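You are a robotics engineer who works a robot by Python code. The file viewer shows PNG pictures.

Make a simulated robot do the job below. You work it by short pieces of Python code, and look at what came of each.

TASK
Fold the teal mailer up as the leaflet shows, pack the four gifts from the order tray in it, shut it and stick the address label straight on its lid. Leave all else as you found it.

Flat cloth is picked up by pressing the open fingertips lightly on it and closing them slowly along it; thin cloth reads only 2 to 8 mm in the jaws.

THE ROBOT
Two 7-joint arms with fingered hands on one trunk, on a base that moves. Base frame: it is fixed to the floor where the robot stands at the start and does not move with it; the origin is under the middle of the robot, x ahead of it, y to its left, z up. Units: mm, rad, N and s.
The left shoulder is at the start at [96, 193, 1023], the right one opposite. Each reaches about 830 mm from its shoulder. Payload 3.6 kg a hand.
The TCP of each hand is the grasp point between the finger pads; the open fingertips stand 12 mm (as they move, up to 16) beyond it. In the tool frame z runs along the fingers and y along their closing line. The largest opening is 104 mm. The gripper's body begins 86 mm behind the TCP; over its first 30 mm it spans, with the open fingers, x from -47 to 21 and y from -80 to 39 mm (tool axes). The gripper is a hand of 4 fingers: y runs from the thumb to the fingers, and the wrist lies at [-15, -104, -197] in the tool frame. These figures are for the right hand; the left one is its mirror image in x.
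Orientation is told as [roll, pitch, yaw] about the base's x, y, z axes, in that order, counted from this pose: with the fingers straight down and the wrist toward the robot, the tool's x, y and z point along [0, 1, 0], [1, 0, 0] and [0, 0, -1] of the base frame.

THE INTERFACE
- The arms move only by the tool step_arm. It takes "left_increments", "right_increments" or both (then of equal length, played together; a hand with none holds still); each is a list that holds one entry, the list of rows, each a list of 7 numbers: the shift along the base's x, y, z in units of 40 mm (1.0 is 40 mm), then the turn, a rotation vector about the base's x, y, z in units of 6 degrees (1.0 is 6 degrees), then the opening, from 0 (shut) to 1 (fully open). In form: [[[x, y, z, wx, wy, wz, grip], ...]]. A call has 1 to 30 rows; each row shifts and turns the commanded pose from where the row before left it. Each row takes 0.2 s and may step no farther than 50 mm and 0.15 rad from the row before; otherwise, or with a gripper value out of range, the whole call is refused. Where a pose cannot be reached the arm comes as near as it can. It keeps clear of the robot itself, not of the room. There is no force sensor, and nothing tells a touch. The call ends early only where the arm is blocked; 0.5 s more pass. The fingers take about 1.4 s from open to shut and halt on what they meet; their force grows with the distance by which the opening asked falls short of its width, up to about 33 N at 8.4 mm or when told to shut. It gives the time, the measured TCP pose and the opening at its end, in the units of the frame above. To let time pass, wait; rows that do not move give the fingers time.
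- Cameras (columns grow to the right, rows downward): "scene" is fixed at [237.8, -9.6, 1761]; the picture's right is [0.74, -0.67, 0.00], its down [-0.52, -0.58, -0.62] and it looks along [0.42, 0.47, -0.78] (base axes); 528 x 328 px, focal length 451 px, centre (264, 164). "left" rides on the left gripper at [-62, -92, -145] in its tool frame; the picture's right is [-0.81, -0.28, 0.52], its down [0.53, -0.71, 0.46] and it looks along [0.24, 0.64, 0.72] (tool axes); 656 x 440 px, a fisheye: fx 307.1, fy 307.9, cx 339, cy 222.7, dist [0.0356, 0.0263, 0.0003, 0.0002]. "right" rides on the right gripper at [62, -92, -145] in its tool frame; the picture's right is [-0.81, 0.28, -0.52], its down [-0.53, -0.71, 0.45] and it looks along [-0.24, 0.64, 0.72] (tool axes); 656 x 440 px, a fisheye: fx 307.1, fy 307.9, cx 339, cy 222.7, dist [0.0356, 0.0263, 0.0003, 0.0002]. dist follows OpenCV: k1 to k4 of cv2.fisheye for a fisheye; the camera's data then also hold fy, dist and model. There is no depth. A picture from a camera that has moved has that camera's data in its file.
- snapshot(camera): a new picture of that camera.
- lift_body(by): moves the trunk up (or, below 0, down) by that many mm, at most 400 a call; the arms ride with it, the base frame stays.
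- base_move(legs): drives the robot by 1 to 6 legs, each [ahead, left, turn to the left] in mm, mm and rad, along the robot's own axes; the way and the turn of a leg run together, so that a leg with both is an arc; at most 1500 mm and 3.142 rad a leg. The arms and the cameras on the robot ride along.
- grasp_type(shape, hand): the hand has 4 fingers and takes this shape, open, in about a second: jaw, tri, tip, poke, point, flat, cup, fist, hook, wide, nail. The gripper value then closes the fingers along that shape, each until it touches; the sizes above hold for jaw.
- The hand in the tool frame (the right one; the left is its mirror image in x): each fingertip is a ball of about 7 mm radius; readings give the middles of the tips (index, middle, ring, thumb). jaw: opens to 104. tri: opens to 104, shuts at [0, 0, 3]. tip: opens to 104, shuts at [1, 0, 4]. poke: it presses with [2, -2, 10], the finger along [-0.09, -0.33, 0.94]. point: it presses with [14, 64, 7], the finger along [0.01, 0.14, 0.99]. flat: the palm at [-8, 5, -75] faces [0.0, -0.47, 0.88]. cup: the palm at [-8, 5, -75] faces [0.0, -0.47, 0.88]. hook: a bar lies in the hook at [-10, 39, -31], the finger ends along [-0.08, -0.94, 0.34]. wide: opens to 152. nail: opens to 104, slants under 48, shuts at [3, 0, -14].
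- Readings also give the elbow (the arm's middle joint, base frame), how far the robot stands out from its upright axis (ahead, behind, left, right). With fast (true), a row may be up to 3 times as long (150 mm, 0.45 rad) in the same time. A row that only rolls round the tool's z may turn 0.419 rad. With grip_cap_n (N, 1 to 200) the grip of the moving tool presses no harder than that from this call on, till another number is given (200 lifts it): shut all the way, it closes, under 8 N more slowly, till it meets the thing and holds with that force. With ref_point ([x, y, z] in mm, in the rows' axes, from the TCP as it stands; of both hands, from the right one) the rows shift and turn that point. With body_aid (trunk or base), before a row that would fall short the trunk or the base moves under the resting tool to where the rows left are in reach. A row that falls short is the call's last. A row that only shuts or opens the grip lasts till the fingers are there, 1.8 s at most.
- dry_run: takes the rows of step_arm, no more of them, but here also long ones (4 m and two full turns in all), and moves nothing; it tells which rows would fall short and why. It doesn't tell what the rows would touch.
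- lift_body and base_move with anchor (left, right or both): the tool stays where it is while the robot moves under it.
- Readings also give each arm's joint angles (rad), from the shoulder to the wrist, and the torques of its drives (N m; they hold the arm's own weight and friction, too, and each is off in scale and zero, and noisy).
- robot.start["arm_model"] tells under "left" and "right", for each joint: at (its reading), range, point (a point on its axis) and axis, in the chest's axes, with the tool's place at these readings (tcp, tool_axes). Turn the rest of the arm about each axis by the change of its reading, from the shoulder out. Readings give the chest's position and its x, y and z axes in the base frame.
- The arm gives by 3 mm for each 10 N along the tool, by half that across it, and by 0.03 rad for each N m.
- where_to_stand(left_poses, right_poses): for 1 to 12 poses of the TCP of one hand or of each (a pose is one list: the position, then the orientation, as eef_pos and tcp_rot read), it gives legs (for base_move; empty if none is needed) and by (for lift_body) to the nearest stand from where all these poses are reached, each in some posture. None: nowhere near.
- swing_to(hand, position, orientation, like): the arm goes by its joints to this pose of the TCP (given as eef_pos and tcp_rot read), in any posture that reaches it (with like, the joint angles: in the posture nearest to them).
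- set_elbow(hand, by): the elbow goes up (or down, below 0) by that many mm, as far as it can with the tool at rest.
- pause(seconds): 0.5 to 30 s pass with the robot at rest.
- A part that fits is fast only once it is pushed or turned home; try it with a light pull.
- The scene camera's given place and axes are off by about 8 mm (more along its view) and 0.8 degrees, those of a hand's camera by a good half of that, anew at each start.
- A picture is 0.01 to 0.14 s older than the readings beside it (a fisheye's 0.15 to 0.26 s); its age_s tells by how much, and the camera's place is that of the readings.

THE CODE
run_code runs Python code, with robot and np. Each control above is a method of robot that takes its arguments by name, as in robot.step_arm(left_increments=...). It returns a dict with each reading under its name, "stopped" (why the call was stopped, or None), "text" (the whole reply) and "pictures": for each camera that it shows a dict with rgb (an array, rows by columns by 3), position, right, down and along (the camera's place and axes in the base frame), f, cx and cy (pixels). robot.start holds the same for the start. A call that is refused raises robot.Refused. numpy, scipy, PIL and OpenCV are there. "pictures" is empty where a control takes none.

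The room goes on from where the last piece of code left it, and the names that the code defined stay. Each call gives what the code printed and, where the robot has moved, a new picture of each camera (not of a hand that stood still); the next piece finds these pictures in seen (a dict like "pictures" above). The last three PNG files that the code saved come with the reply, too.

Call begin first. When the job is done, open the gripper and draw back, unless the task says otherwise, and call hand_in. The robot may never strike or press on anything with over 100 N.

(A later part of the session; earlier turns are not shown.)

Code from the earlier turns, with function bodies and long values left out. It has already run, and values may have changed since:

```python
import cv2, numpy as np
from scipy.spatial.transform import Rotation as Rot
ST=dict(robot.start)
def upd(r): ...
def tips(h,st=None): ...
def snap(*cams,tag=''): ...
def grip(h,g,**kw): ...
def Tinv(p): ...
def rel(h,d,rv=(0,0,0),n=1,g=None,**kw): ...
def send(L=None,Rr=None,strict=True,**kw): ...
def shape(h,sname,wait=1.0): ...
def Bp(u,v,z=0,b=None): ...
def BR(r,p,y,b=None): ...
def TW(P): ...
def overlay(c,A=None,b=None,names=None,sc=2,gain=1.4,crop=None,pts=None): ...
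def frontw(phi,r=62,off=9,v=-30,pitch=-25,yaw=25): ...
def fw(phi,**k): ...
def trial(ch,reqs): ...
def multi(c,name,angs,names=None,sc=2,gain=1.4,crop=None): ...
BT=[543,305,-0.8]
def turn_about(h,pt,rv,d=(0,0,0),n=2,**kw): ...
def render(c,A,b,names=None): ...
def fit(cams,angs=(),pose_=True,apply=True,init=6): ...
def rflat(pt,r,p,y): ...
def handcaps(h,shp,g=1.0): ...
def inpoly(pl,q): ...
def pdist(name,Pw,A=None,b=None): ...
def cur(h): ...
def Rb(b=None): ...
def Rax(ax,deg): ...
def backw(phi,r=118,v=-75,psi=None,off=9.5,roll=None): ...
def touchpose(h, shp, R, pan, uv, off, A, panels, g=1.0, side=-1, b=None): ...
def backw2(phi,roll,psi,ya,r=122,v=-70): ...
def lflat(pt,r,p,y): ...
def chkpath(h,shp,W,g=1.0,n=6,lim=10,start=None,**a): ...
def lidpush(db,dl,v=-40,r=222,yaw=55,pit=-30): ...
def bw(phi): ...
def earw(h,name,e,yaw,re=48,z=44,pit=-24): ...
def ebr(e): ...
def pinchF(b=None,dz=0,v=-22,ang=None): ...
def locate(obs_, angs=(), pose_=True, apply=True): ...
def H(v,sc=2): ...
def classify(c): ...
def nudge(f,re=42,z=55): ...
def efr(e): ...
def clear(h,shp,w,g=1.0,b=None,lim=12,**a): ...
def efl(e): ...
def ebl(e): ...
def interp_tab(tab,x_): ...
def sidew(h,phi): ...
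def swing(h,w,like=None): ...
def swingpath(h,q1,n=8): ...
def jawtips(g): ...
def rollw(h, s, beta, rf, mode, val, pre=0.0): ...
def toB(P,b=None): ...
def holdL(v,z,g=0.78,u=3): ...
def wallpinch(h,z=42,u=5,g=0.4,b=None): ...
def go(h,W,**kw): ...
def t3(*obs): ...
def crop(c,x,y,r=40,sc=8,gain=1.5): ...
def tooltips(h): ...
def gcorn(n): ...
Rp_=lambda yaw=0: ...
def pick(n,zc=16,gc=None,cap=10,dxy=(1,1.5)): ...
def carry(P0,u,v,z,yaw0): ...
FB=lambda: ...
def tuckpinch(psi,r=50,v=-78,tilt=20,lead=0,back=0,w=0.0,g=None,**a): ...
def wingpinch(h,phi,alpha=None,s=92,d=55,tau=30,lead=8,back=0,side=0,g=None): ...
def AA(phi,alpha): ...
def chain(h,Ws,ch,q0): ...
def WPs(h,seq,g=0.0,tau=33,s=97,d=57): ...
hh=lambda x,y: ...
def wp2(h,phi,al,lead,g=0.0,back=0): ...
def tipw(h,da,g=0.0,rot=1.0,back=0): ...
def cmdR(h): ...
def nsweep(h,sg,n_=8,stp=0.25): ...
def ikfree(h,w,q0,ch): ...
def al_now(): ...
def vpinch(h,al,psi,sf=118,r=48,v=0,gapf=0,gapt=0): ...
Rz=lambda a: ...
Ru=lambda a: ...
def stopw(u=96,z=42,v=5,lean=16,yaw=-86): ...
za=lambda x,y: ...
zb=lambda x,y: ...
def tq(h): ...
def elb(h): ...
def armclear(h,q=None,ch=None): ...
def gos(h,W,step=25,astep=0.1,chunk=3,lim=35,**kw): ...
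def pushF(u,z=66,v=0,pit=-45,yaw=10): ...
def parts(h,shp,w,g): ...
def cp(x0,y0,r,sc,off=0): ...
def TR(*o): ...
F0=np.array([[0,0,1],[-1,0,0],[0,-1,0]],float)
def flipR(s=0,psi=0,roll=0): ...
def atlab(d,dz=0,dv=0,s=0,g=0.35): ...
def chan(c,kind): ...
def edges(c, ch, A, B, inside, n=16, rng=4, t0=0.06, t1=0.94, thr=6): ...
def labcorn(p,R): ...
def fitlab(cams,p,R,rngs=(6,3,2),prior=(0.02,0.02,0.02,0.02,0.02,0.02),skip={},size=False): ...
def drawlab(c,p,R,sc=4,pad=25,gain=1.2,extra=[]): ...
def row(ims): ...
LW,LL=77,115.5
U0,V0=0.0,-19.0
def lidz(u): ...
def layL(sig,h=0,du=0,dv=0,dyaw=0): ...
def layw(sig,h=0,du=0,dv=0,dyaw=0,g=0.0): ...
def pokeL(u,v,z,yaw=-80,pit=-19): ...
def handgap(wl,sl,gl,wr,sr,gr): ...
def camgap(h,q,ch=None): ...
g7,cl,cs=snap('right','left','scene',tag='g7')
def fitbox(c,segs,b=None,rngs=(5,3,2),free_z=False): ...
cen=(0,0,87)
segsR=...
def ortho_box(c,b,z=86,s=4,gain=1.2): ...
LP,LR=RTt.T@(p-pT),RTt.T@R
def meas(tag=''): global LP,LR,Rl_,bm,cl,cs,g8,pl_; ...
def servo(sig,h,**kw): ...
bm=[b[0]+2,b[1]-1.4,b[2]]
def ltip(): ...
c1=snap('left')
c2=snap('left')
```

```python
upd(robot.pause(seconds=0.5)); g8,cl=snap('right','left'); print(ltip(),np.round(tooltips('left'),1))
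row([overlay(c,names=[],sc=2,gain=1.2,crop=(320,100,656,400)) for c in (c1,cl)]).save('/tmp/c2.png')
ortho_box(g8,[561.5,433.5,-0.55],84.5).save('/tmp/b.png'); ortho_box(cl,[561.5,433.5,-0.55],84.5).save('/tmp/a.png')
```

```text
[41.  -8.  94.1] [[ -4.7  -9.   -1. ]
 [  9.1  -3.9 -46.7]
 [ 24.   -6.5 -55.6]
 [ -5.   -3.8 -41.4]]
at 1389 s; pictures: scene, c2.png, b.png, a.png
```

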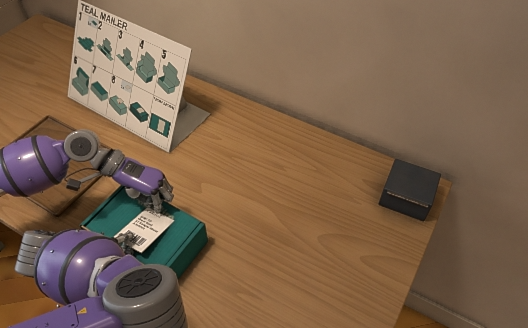

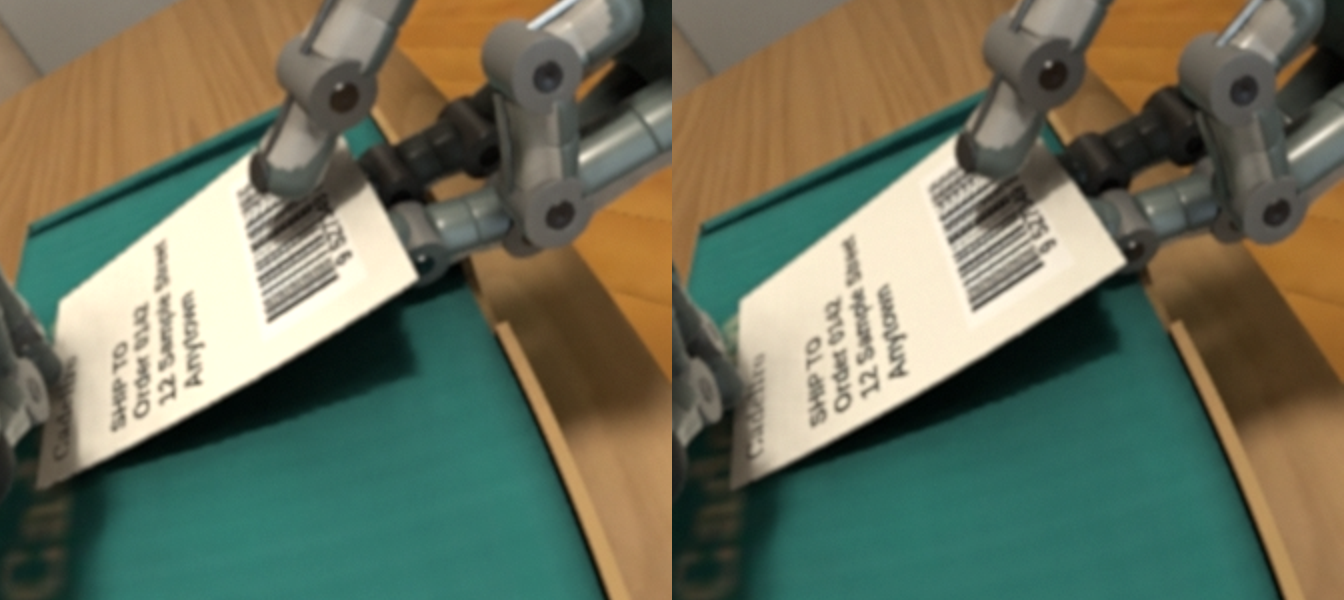

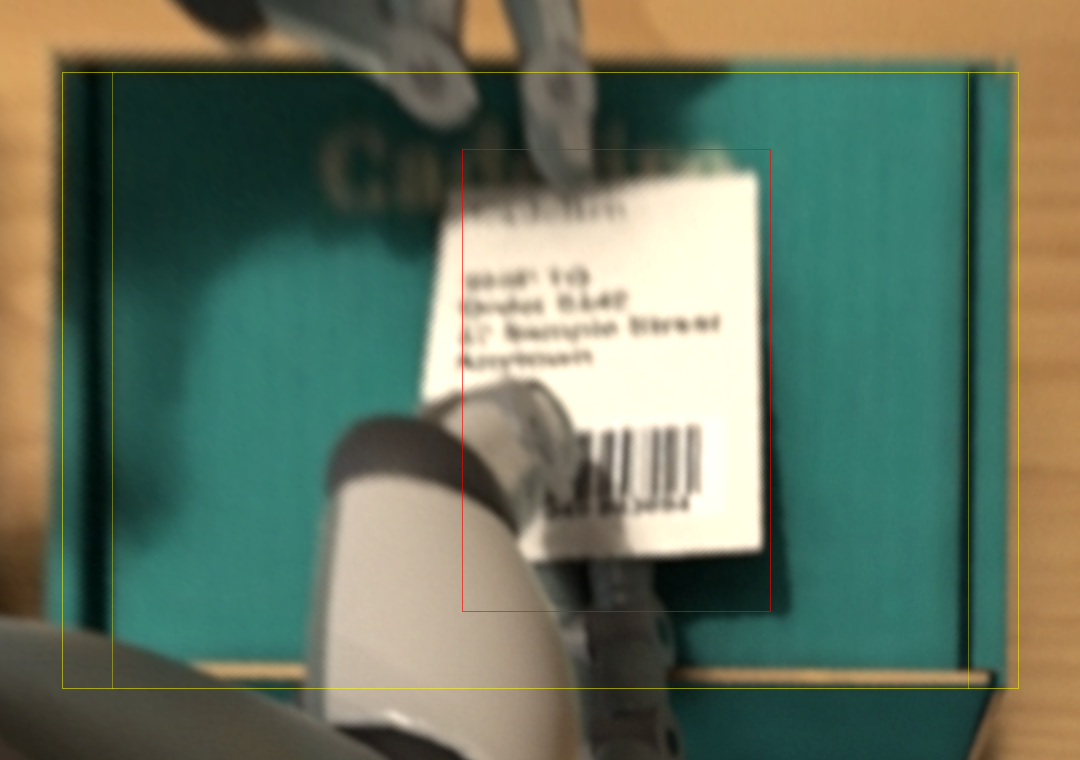

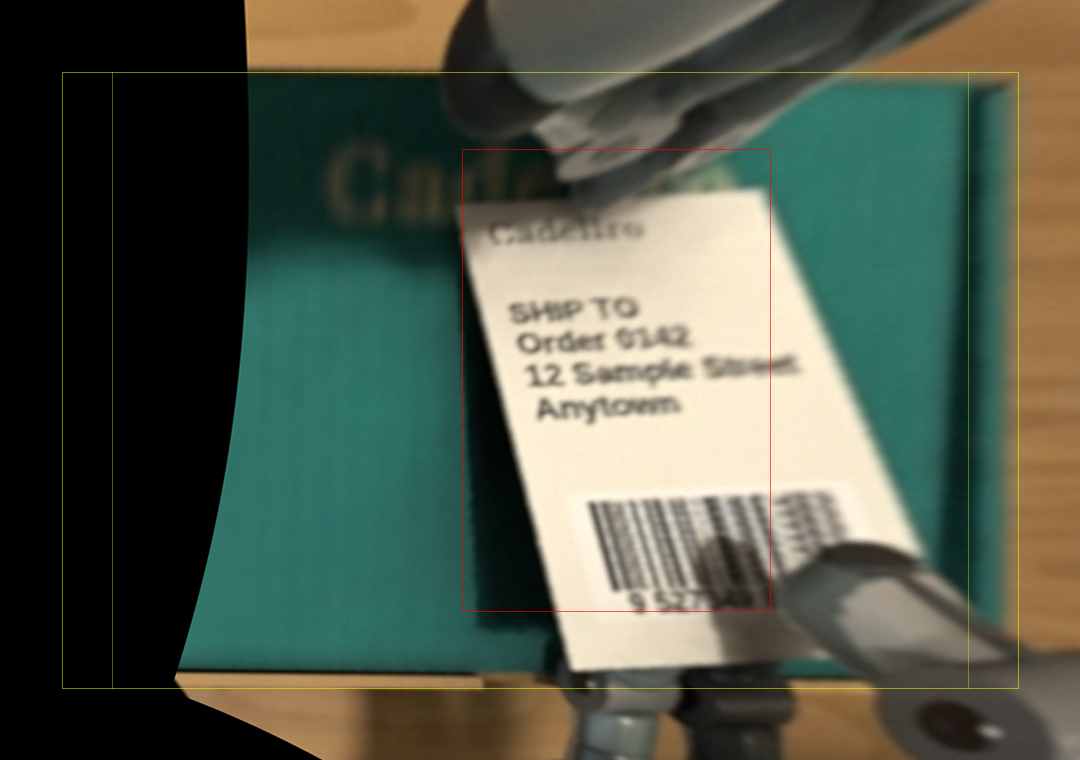

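```python
send(None,[[0,0,0,0,0,0,g] for g in (0.06,0.03,0.0,0.0)]); upd(robot.pause(seconds=0.8))
go('left',[pokeL(51,-19,95,-75),pokeL(55,0,125,-75),pokeL(55,50,150,-75)],step=8,quiet=True)
rel('right',(0,0,8),n=3,g=0.0); upd(robot.pause(seconds=0.8))
print(np.round(tooltips('right'),1))
SK={0:[(3,0,0.7),(2,0.55,1)]}
g8=snap('right'); pT,RTt=cur('right')
p,R=fitlab([g8],pT+RTt@LP,RTt@LR,skip=SK,rngs=(10,6,3,2)); LP,LR=RTt.T@(p-pT),RTt.T@R
print(LP,Rot.from_matrix(F0@LR).as_euler('xyz',degrees=True),'near edge in tool',LP+LR@[-LL/2,0,0])
drawlab(g8,p,R,sc=5,pad=50).save('/tmp/b.png')
```

```text
[[  7.7   6.9   2.8]
 [ -9.5   6.2   1.8]
 [-25.3  -4.7 -66.2]
 [  1.   -4.9   1.5]]
label [551.6 416.4 110.6] rpy [ 3.  13.8  1.6] n [46] med [0.03] bias [0.]
[-1.4 -5.1 51. ] [ 2.  -6.9  1.3] near edge in tool [-0.1  1.8 -6.4]
at 1396 s; pictures: scene, right, left, b.png
```

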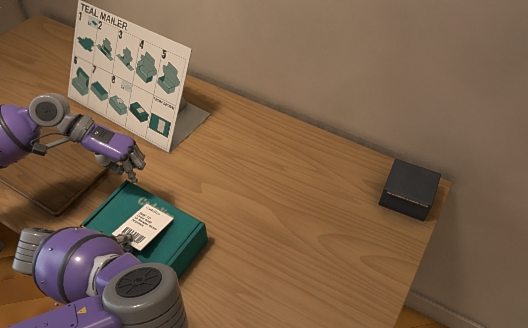

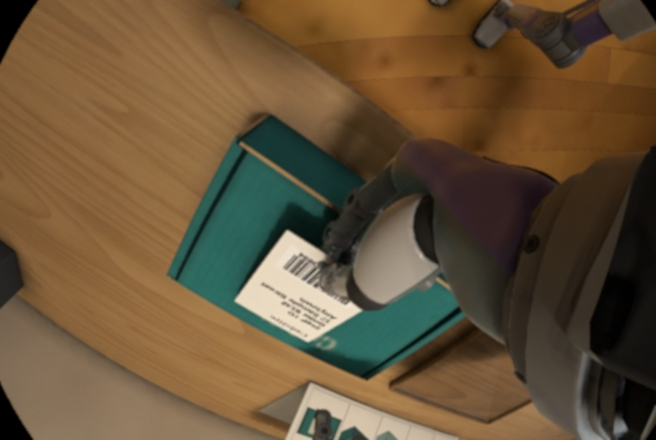

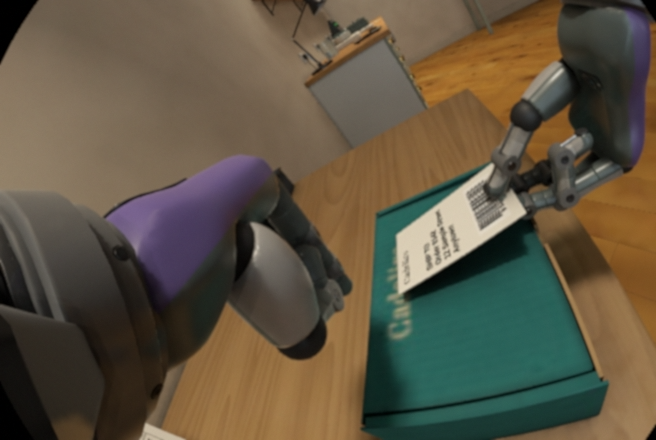

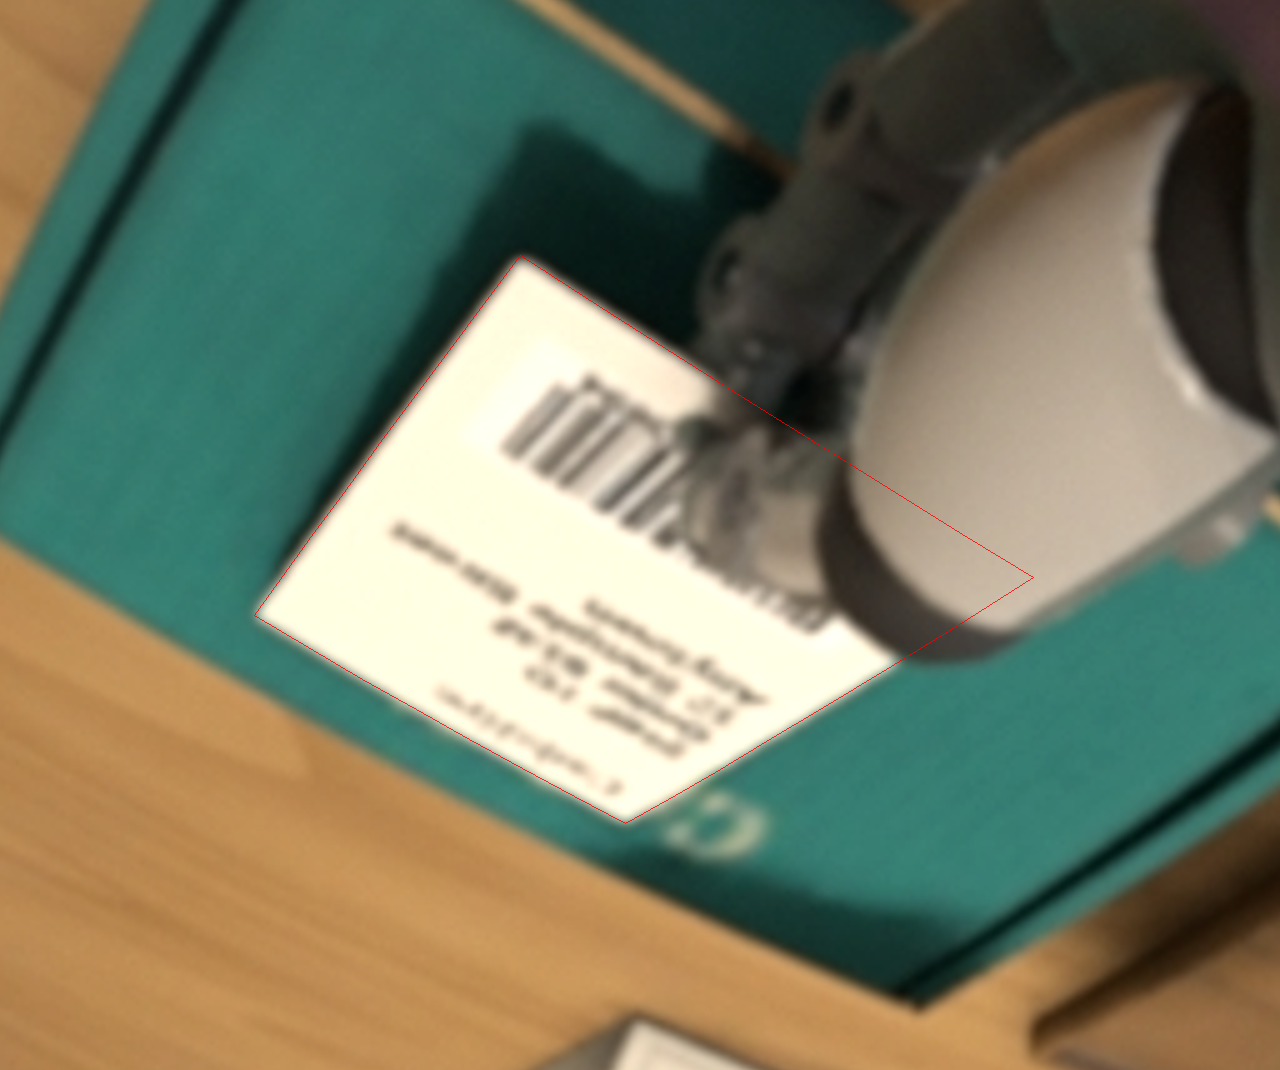

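```python
def lidz(u): return 85.3-(77.5-u)*np.tan(np.radians(2.5))
cen=(0,0,84)
segsR=[((-74,-119.5,83.2),(74,-119.5,83.2),cen),((77,-105,84.7),(77,-55,84.7),cen),((77,45,84.7),(77,105,84.7),cen),((10,119.5,83.2),(74,119.5,83.2),cen)]
BT[:]=[563,433.5,-0.65]; U0=-0.5
def meas(tag='',rngs=(6,3,2)):
    global g8,cl,cs,pl_,Rl_,LP,LR,bm
    g8,cl,cs=snap('right','left','scene',tag=tag)
    pT,RTt=cur('right'); pl_,Rl_=fitlab([g8],pT+RTt@LP,RTt@LR,skip=SK,rngs=rngs); LP,LR=RTt.T@(pl_-pT),RTt.T@Rl_
    print('in tool',LP,Rot.from_matrix(F0@LR).as_euler('xyz',degrees=True),'near edge',LP+LR@[-LL/2,0,0],'tips',np.round(tooltips('right')[[0,1,3]],1).tolist())
    b=fitbox(g8,segsR,BT); bm=[b[0],b[1],b[2]]
    C=(labcorn(pl_,Rl_)-[bm[0],bm[1],0])@Rb(bm); print('corners FR,BR,BL,FL',C.round(1).tolist(),'rel rpy',Rot.from_matrix(Rb(bm).T@Rl_).as_euler('xyz',degrees=True).round(2).tolist(),'far u,v,h',((C[1]+C[2])/2-[U0+LL/2,V0,lidz(U0+LL/2)]).round(1))
meas(); servo(16.5,8); meas('re8')
```

```text
label [551.6 416.4 110.6] rpy [ 3.1 13.8  1.6] n [46] med [0.02] bias [0.]
in tool [-1.4 -5.1 51. ] [ 2.  -6.9  1.3] near edge [-0.1  1.8 -6.4] tips [[7.7, 6.9, 2.8], [-9.5, 6.2, 1.8], [1.0, -4.9, 1.5]]
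box [561.8, 435.99, -0.52, 0.0] [(14, -0.16), (14, -0.06), (14, 0.18), (11, -0.31)]
corners FR,BR,BL,FL [[-65.1, -60.2, 122.4], [46.9, -56.0, 94.8], [45.0, 20.9, 98.8], [-67.1, 16.6, 126.4]] rel rpy [3.06, 13.81, 2.16] far u,v,h [-11.3   1.4  12.4]
move [12.6  2.5  0.6] [-3.   2.7 -1.4]
label [564.8 417.3 109.8] rpy [ 0.1 16.3 -0.4] n [46] med [0.02] bias [-0.]
in tool [-1.4 -5.5 52.5] [ 2.  -6.9  1.5] near edge [ 0.1  1.5 -4.9] tips [[7.7, 6.9, 2.8], [-9.5, 6.2, 1.8], [1.0, -4.9, 1.5]]
box [563.04, 435.66, -0.5, 0.01] [(14, -0.12), (14, -0.08), (14, 0.18), (10, -0.27)]
corners FR,BR,BL,FL [[-53.5, -57.0, 126.0], [57.4, -56.8, 93.6], [57.3, 20.2, 93.7], [-53.6, 20.0, 126.1]] rel rpy [0.09, 16.29, 0.08] far u,v,h [0.1 0.7 9.2]
at 1399 s; pictures: scene, right
```

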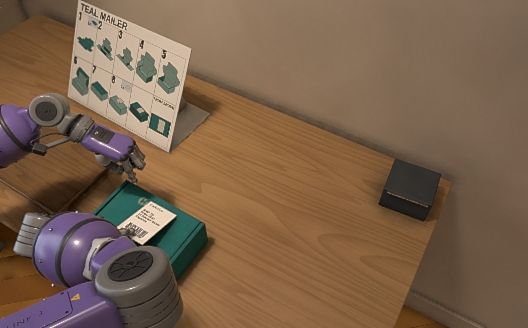

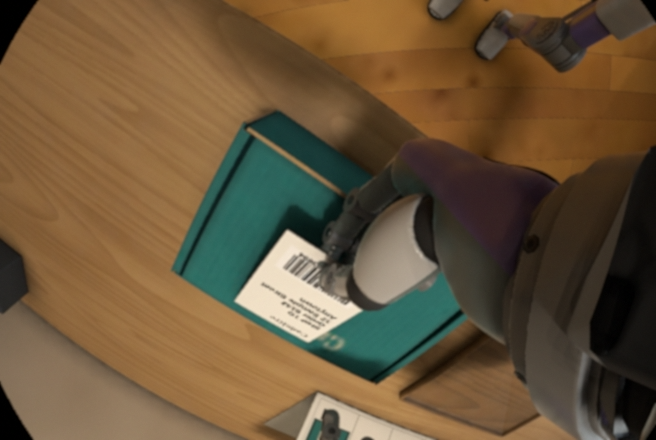

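```python
c0=snap('left')
send(None,[[0,0,0,0,0,0,g] for g in (0.04,0.08,0.08)]); upd(robot.pause(seconds=1.0))
meas('open',rngs=(12,6,3,2))
row([overlay(c,names=[],sc=3,gain=1.2,crop=(370,110,656,340)) for c in (c0,cl)]).save('/tmp/c3.png')
drawlab(g8,pl_,Rl_,sc=5,pad=50).save('/tmp/b.png')
```

```text
label [564.1 417.6 106.5] rpy [ 0.5 20.6 -0.2] n [46] med [0.03] bias [-0.]
in tool [-1.9 -2.2 53.2] [ 2.3 -2.6  1.8] near edge [-0.1  0.5 -4.5] tips [[8.0, 7.8, 3.2], [-7.4, 7.2, 2.1], [-0.7, -7.0, 1.7]]
box [563.17, 435.69, -0.5, 0.0] [(14, -0.09), (14, -0.06), (14, 0.14), (9, -0.18)]
corners FR,BR,BL,FL [[-52.9, -56.9, 126.5], [55.2, -56.4, 85.8], [55.1, 20.6, 86.5], [-53.0, 20.1, 127.1]] rel rpy [0.49, 20.59, 0.26] far u,v,h [-2.1  1.1  1.7]
at 1400 s; pictures: scene, c3.png, b.png
```

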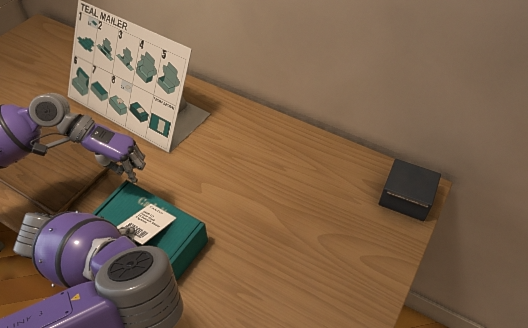

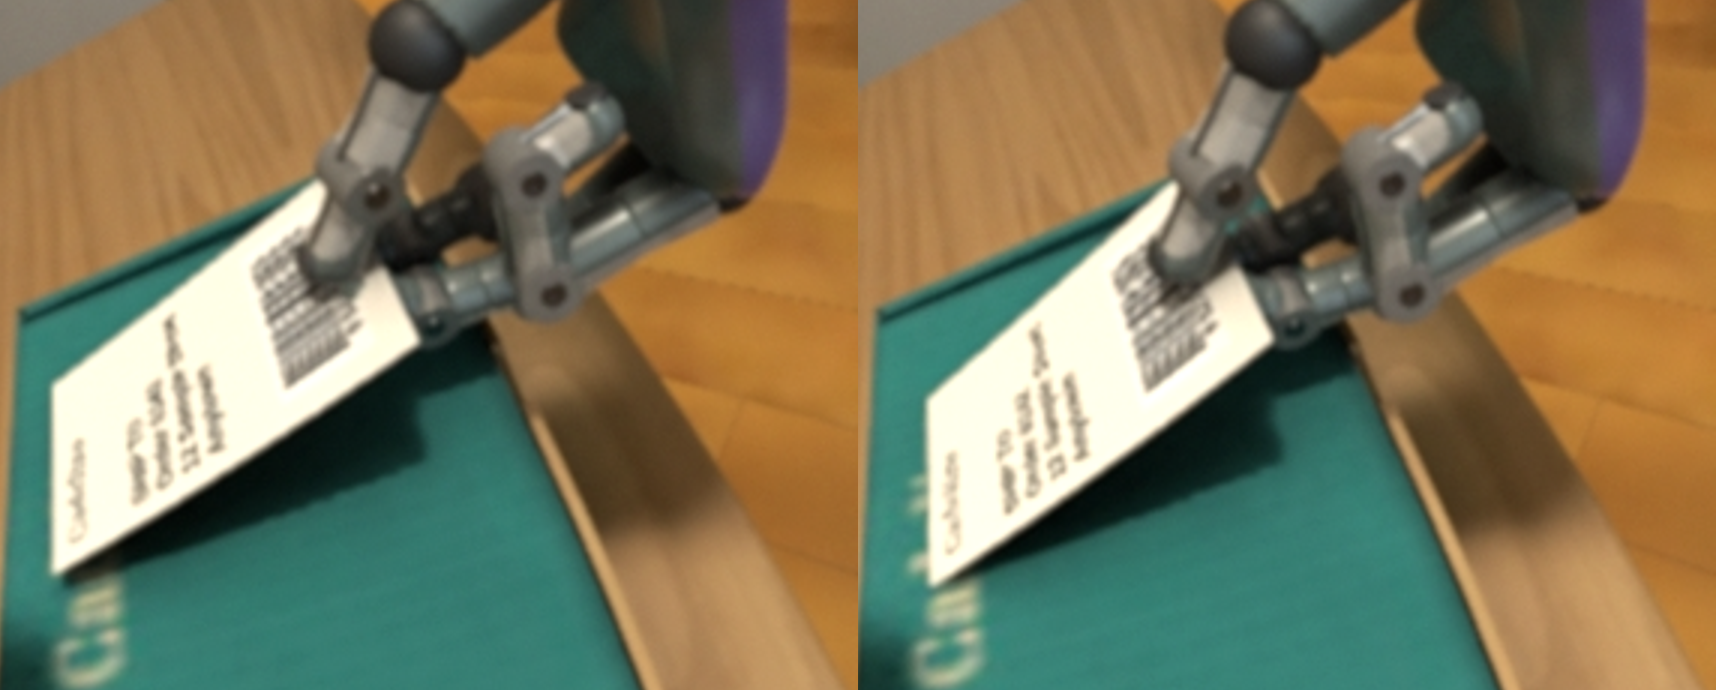

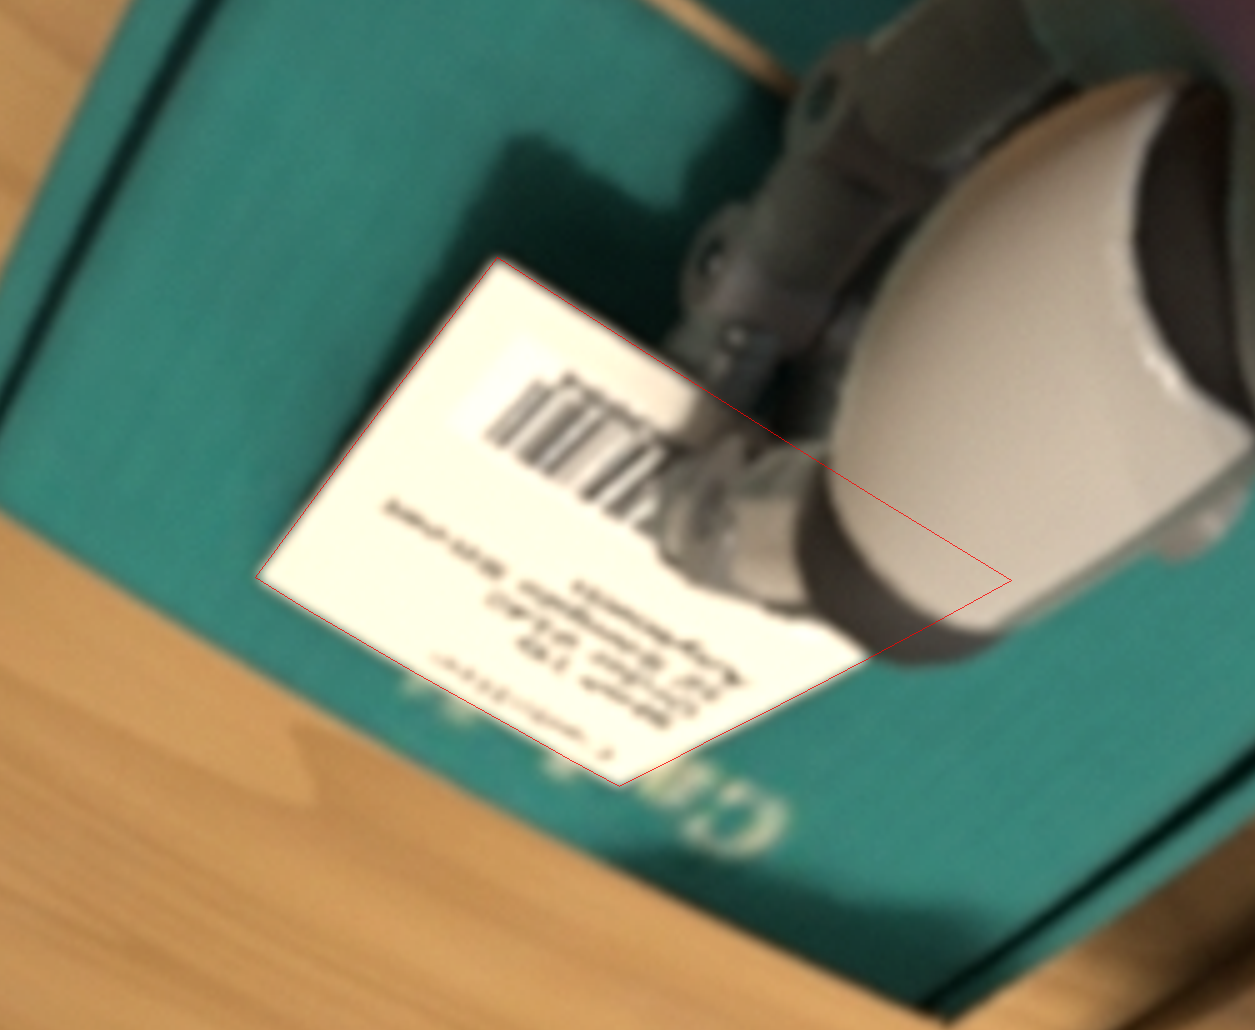

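```python
upd(robot.pause(seconds=0.5)); print(ST['right_width'],np.round(tooltips('right'),1).tolist())
shape('left','tip'); grip('left',0.0,grip_cap_n=25); upd(robot.pause(seconds=0.8)); TT=tooltips('left'); print(np.round(TT,1).tolist())
grip('right',0.0,grip_cap_n=10); upd(robot.pause(seconds=0.8)); meas('re',rngs=(12,6,3,2))
servo(15.5,2.5); meas('re2')
overlay(g8,names=[],sc=3,gain=1.2,crop=(150,150,520,440)).save('/tmp/b.png')
```

```text
7.0 [[8.0, 7.8, 3.2], [-7.4, 7.2, 2.1], [-25.3, -4.7, -66.2], [-0.7, -7.0, 1.7]]
[[0.6, 52.3, 3.9], [9.1, -3.9, -46.7], [24.0, -6.5, -55.6], [0.2, -14.6, 2.5]]
label [566.1 417.2 109.3] rpy [-1.  17.3 -1. ] n [46] med [0.02] bias [-0.]
in tool [-1.5 -5.5 53.9] [ 1.1 -5.9  1. ] near edge [-0.5  0.5 -3.5] tips [[8.7, 5.5, 3.7], [-8.3, 5.2, 3.5], [-0.3, -5.6, 1.6]]
box [563.15, 435.69, -0.51, 0.0] [(14, -0.09), (14, -0.09), (14, 0.13), (9, -0.14)]
corners FR,BR,BL,FL [[-52.1, -56.5, 127.1], [58.1, -57.4, 92.8], [58.4, 19.6, 91.5], [-51.9, 20.5, 125.8]] rel rpy [-1.03, 17.28, -0.48] far u,v,h [1.  0.1 7.7]
move [-2.  -0.9 -8.6] [ 1.  -1.8  0.2]
label [564.4 415.3 101.3] rpy [-0.1 15.7 -0.9] n [46] med [0.02] bias [-0.]
in tool [-0.2 -6.3 53.8] [ 1. -6.  1.] near edge [ 0.8 -0.2 -3.6] tips [[8.7, 5.5, 3.7], [-8.3, 5.2, 3.5], [-0.3, -5.6, 1.6]]
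box [563.73, 434.21, -0.61, 0.0] [(14, -0.23), (14, -0.2), (14, 0.2), (11, -0.32)]
corners FR,BR,BL,FL [[-54.9, -57.1, 117.0], [56.3, -57.7, 85.8], [56.7, 19.3, 85.6], [-54.5, 19.9, 116.9]] rel rpy [-0.1, 15.72, -0.33] far u,v,h [-0.8 -0.2  1.3]
at 1415 s; pictures: scene, right, b.png
```

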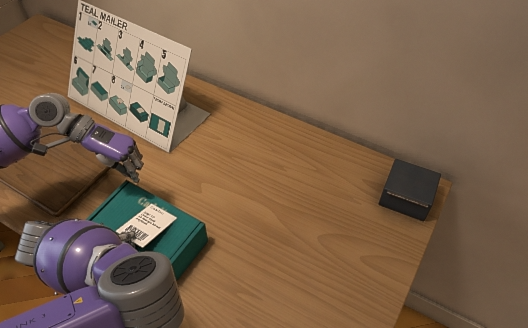

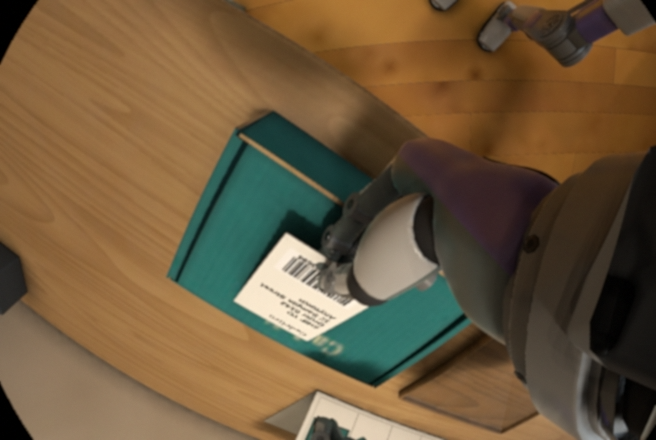

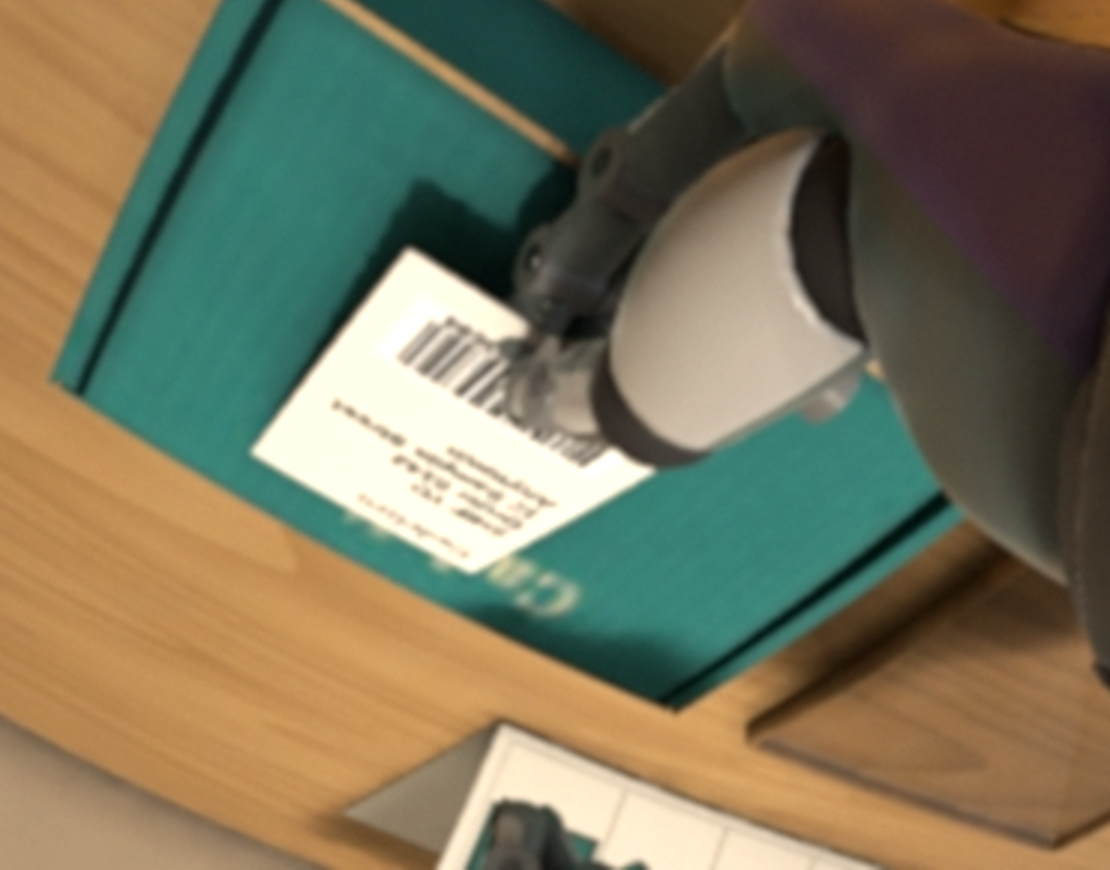

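```python
upd(robot.pause(seconds=0.5)); print(ST['left_width'],np.round(tooltips('left'),1).tolist())
shape('left','jaw'); grip('left',0.3); upd(robot.pause(seconds=0.5)); print(ST['left_width'],np.round(tooltips('left'),1).tolist())
grip('left',0.0,grip_cap_n=25); upd(robot.pause(seconds=0.8)); print(ST['left_width'],np.round(tooltips('left'),1).tolist())
shape('left','tri'); grip('left',0.0,grip_cap_n=25); upd(robot.pause(seconds=0.8)); print(ST['left_width'],np.round(tooltips('left'),1).tolist())
```

```text
0.0 [[-1.9, 4.4, 4.2], [9.3, -3.6, -58.3], [24.8, -4.3, -66.2], [3.9, -1.5, 1.1]]
31.4 [[-5.9, 21.7, 3.5], [11.4, 21.4, 4.3], [27.3, 23.2, -0.3], [0.1, -24.0, 3.1]]
0.0 [[-7.1, 5.5, 3.8], [11.4, 3.3, 3.2], [28.2, 4.4, -0.1], [1.7, 2.2, 0.3]]
21.3 [[-7.7, 34.8, 7.7], [9.9, -10.7, -5.9], [25.6, -7.0, -59.3], [-5.2, 21.5, -10.0]]
at 1430 s; pictures: scene, left
```

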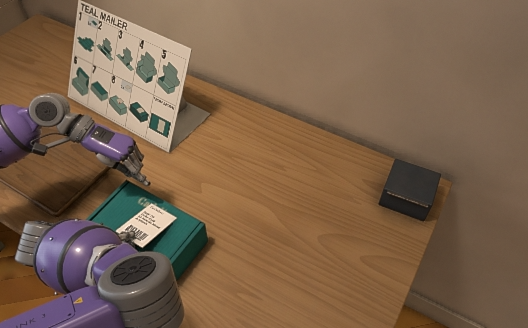

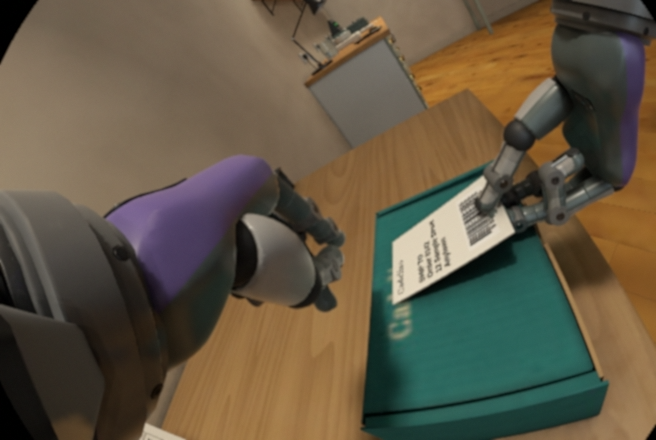

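```python
shape('left','jaw'); send([[0,0,0,0,0,0,g] for g in (0.8,0.6,0.45,0.35,0.3,0.3)],None); upd(robot.pause(seconds=0.8)); TT=tooltips('left'); print(np.round(TT,1).tolist())
BT[:]=[563.4,434.3,-0.6]; bm=list(BT)
def pinL(u,v,z,yaw=-82.5,pit=0,g=0.3):
    R=BR(0,pit,yaw); return (Bp(u,v,z)-R@np.array([-3,-1,3.3]),R,g)   # z: height of the two ball centres
print(handgap(pinL(42,-19,97),'jaw',0.3,cur('right'),'tri',0))
gos('left',[pinL(50,20,150),pinL(44,-19,125),pinL(44,-19,106)],step=12); upd(robot.pause(seconds=0.6))
def ltips(): return ((Tinv(tips('left'))-[BT[0],BT[1],0])@Rb()).round(1).tolist()
print(ltips(),cur('left')[0]-cmdR('left')[0],ST['left_joint torques'])
g8,cl=snap('right','left'); overlay(g8,names=[],sc=3,gain=1.2,crop=(150,150,520,440)).save('/tmp/b.png'); overlay(cl,names=[],sc=2,gain=1.3).save('/tmp/c.png')
```

```text
[[-6.6, 23.1, 3.8], [11.4, 22.8, 3.3], [27.0, 23.1, -0.8], [-0.4, -23.2, 2.4]]
(70, np.str_('thumb'), np.str_('thumb'))
left at [606.7 415.7 108. ] err [-3.6  1.5 -1.3] elbow [372. 684. 304.] minclear 149 {'box': 125, 'table': 215, 'tray': 194, 'leaflet': 158, 'disp': 566} [ 1.5 -0.  -0.9  0.8  1.3 -1.2 -0.8]
[[39.7, -42.1, 104.6], [57.6, -39.6, 105.0], [73.1, -37.9, 109.1], [40.1, 4.6, 106.0]] [-3.7  1.3 -0.9] [16.71, -1.36, 3.31, 3.91, 0.44, 0.32, -0.04]
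at 1442 s; pictures: scene, left, b.png, c.png
```

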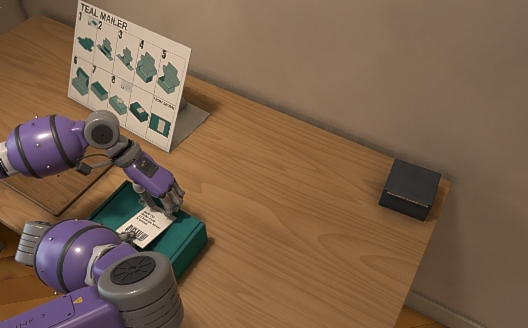

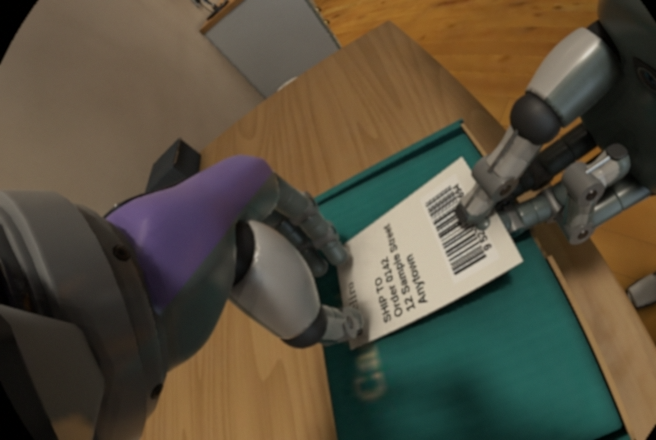

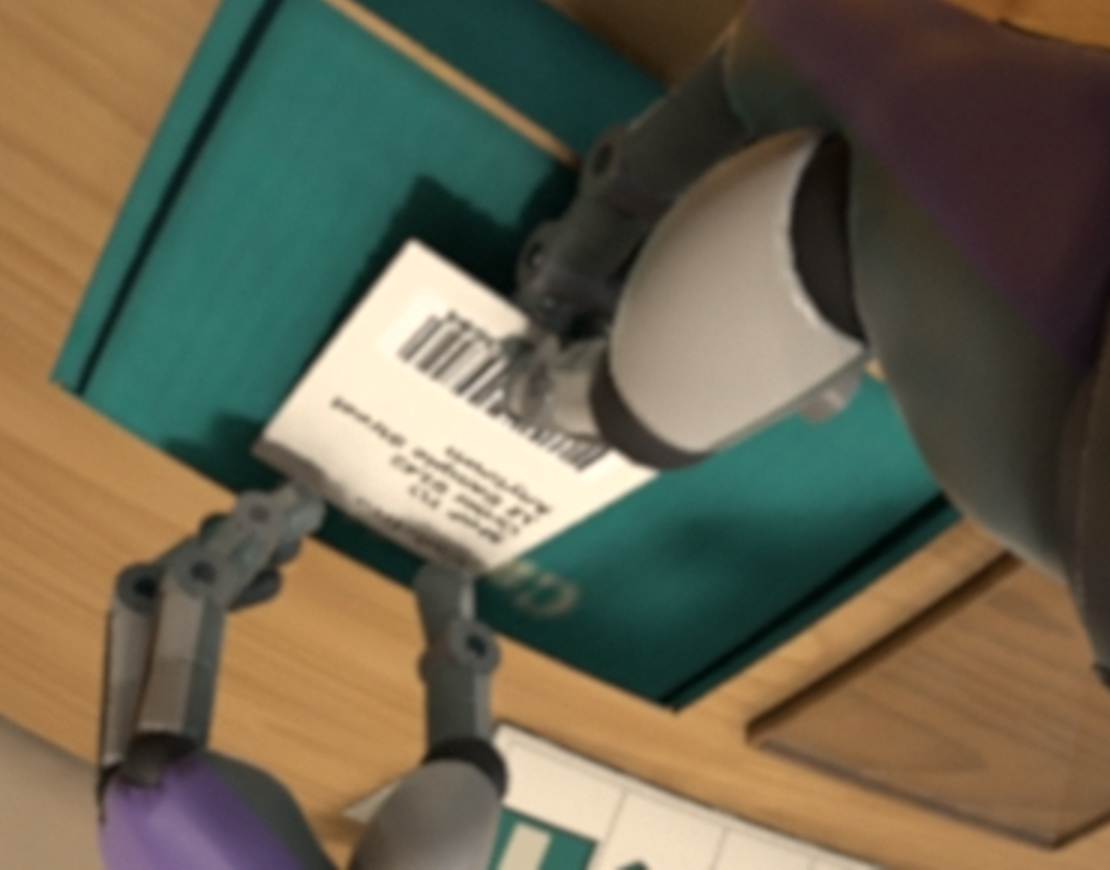

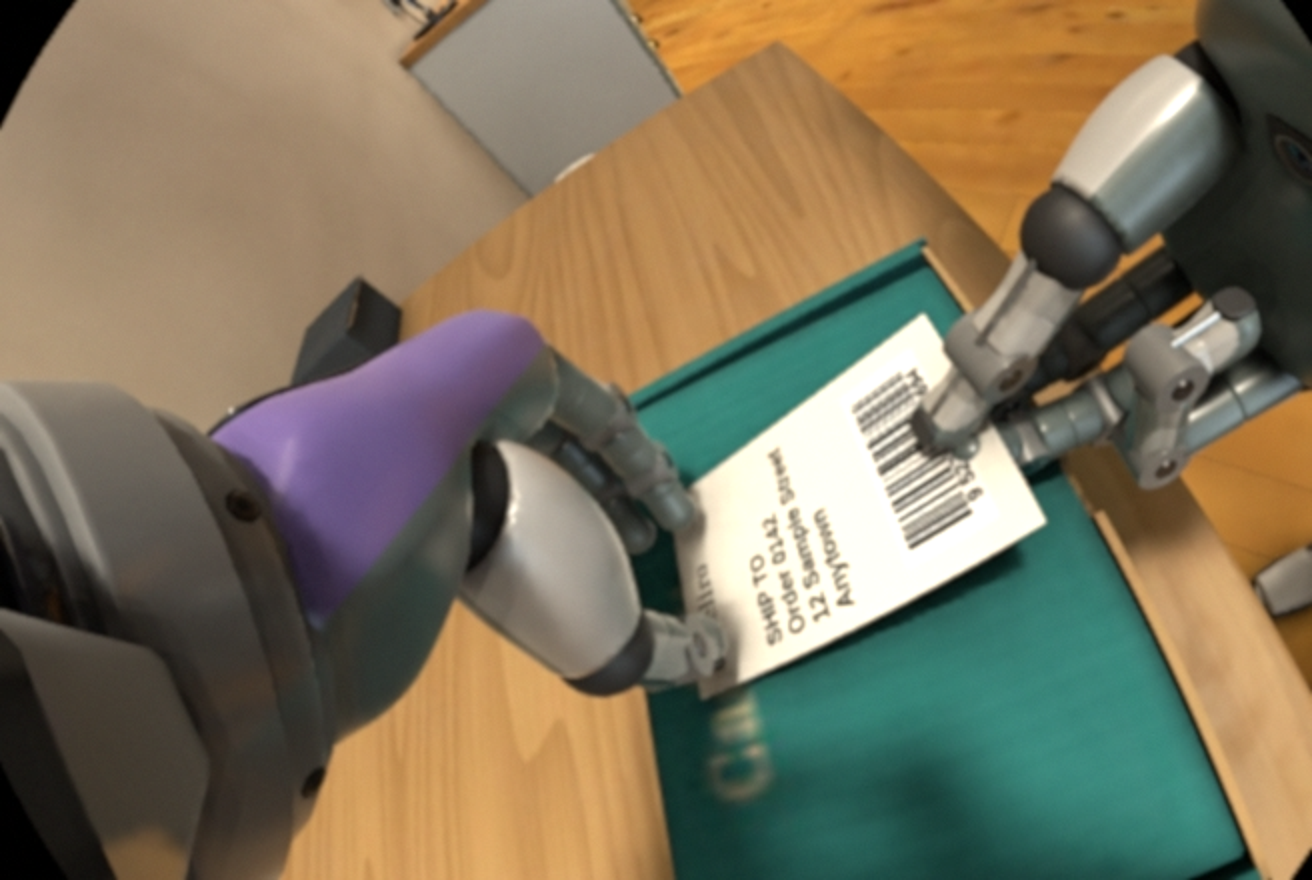

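```python
SK={0:[(3,0,0.7),(2,0.55,1)]}
meas('pre')
err=Rot.from_matrix(Rb(bm).T@Rl_).as_euler('xyz',degrees=True)
if abs(err[2])>0.5 or abs(err[0])>0.8: servo(15.5,1.5); meas('pre2')
for z in (101,98.5,96.5,95):
    go('left',[pinL(44,-19.5,z,pit=-1.7)],step=2.5,quiet=True); upd(robot.pause(seconds=0.5)); print(z,ltips(),cur('left')[0]-cmdR('left')[0],ST['left_joint torques'])
SK={0:[(3,0,0.7),(2,0.55,1),(1,0.1,0.35),(1,0.65,0.9)]}
meas('pin3')
overlay(g8,names=[],sc=3,gain=1.2,crop=(150,150,520,440)).save('/tmp/b.png'); overlay(cl,names=[],sc=2,gain=1.3).save('/tmp/c.png')
```

```text
label [563.9 415.1 102.1] rpy [ 2.4 14.9 -0.9] n [42] med [0.04] bias [-0.]
in tool [ 0.1 -6.8 53.1] [ 3.6 -6.8  0.9] near edge [ 1.1 -0.  -4.2] tips [[8.6, 5.4, 3.4], [-8.2, 5.0, 2.6], [-0.1, -6.2, 2.1]]
box [563.04, 434.08, -1.03, -0.05] [(14, 0.21), (14, -0.49), (14, 0.19), (14, 0.38)]
corners FR,BR,BL,FL [[-54.9, -57.5, 115.4], [56.7, -57.3, 85.6], [57.4, 19.7, 88.8], [-54.2, 19.4, 118.6]] rel rpy [2.44, 14.95, 0.12] far u,v,h [-0.2  0.2  2.8]
move [ 0.5 -0.  -0.3] [-2.3  0.6  0.5]
label [564.  415.3 100.2] rpy [ 0.  15.3 -0.8] n [42] med [0.03] bias [-0.]
in tool [ 0.2 -5.1 51.7] [ 3.6 -6.8  1.1] near edge [ 1.3  1.8 -5.6] tips [[8.6, 5.4, 3.4], [-8.2, 5.0, 2.6], [-0.1, -6.2, 2.1]]
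box [561.16, 434.82, -0.78, -0.26] [(14, 0.22), (14, -0.53), (14, 0.18), (14, 0.48)]
corners FR,BR,BL,FL [[-52.6, -58.0, 115.4], [58.8, -57.9, 85.0], [58.8, 19.1, 85.0], [-52.6, 19.0, 115.5]] rel rpy [0.04, 15.27, 0.03] far u,v,h [ 1.6 -0.4  0.6]
101 [[41.2, -41.0, 101.2], [59.0, -38.4, 101.6], [74.6, -36.6, 105.6], [41.6, 5.8, 101.3]] [-2.2  2.9 -0. ] [16.63, -1.84, 3.08, 3.92, 0.47, 0.33, -0.01]
98.5 [[41.0, -42.8, 99.5], [58.9, -40.2, 99.9], [74.4, -38.5, 103.9], [42.2, 4.7, 99.1]] [-2.4  1.1  0.8] [15.82, -2.42, 2.78, 3.54, 0.47, 0.23, -0.04]
96.5 [[41.4, -43.2, 99.3], [59.2, -40.6, 99.7], [74.7, -38.8, 103.8], [42.5, 4.4, 99.1]] [-2.1  0.7  2.7] [13.53, -1.99, 1.66, 2.54, 0.15, 0.05, -0.01]
95 [[42.4, -42.6, 99.2], [60.3, -40.1, 99.6], [75.8, -38.4, 103.7], [43.8, 4.9, 99.0]] [-0.9  1.2  4.1] [12.57, -1.16, 1.24, 2.23, 0.18, -0.02, -0.06]
label [559.8 415.9 100.8] rpy [ 1.9 19.4 -0.2] n [37] med [0.14] bias [0.]
in tool [-0.1 -4.3 47.8] [ 5.3 -2.8  1.7] near edge [ 1.6 -1.4 -9.8] tips [[8.6, 5.4, 3.4], [-9.2, 4.4, 3.9], [0.1, -5.5, 1.4]]
box [561.17, 434.87, -0.83, -0.25] [(14, 0.21), (14, -0.53), (14, 0.11), (14, 0.49)]
corners FR,BR,BL,FL [[-55.6, -58.0, 118.7], [53.3, -56.9, 80.4], [53.4, 20.1, 82.8], [-55.6, 18.9, 121.1]] rel rpy [1.89, 19.36, 0.61] far u,v,h [-3.9  0.6 -2.8]
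at 1448 s; pictures: scene, right, left, b.png, c.png
```

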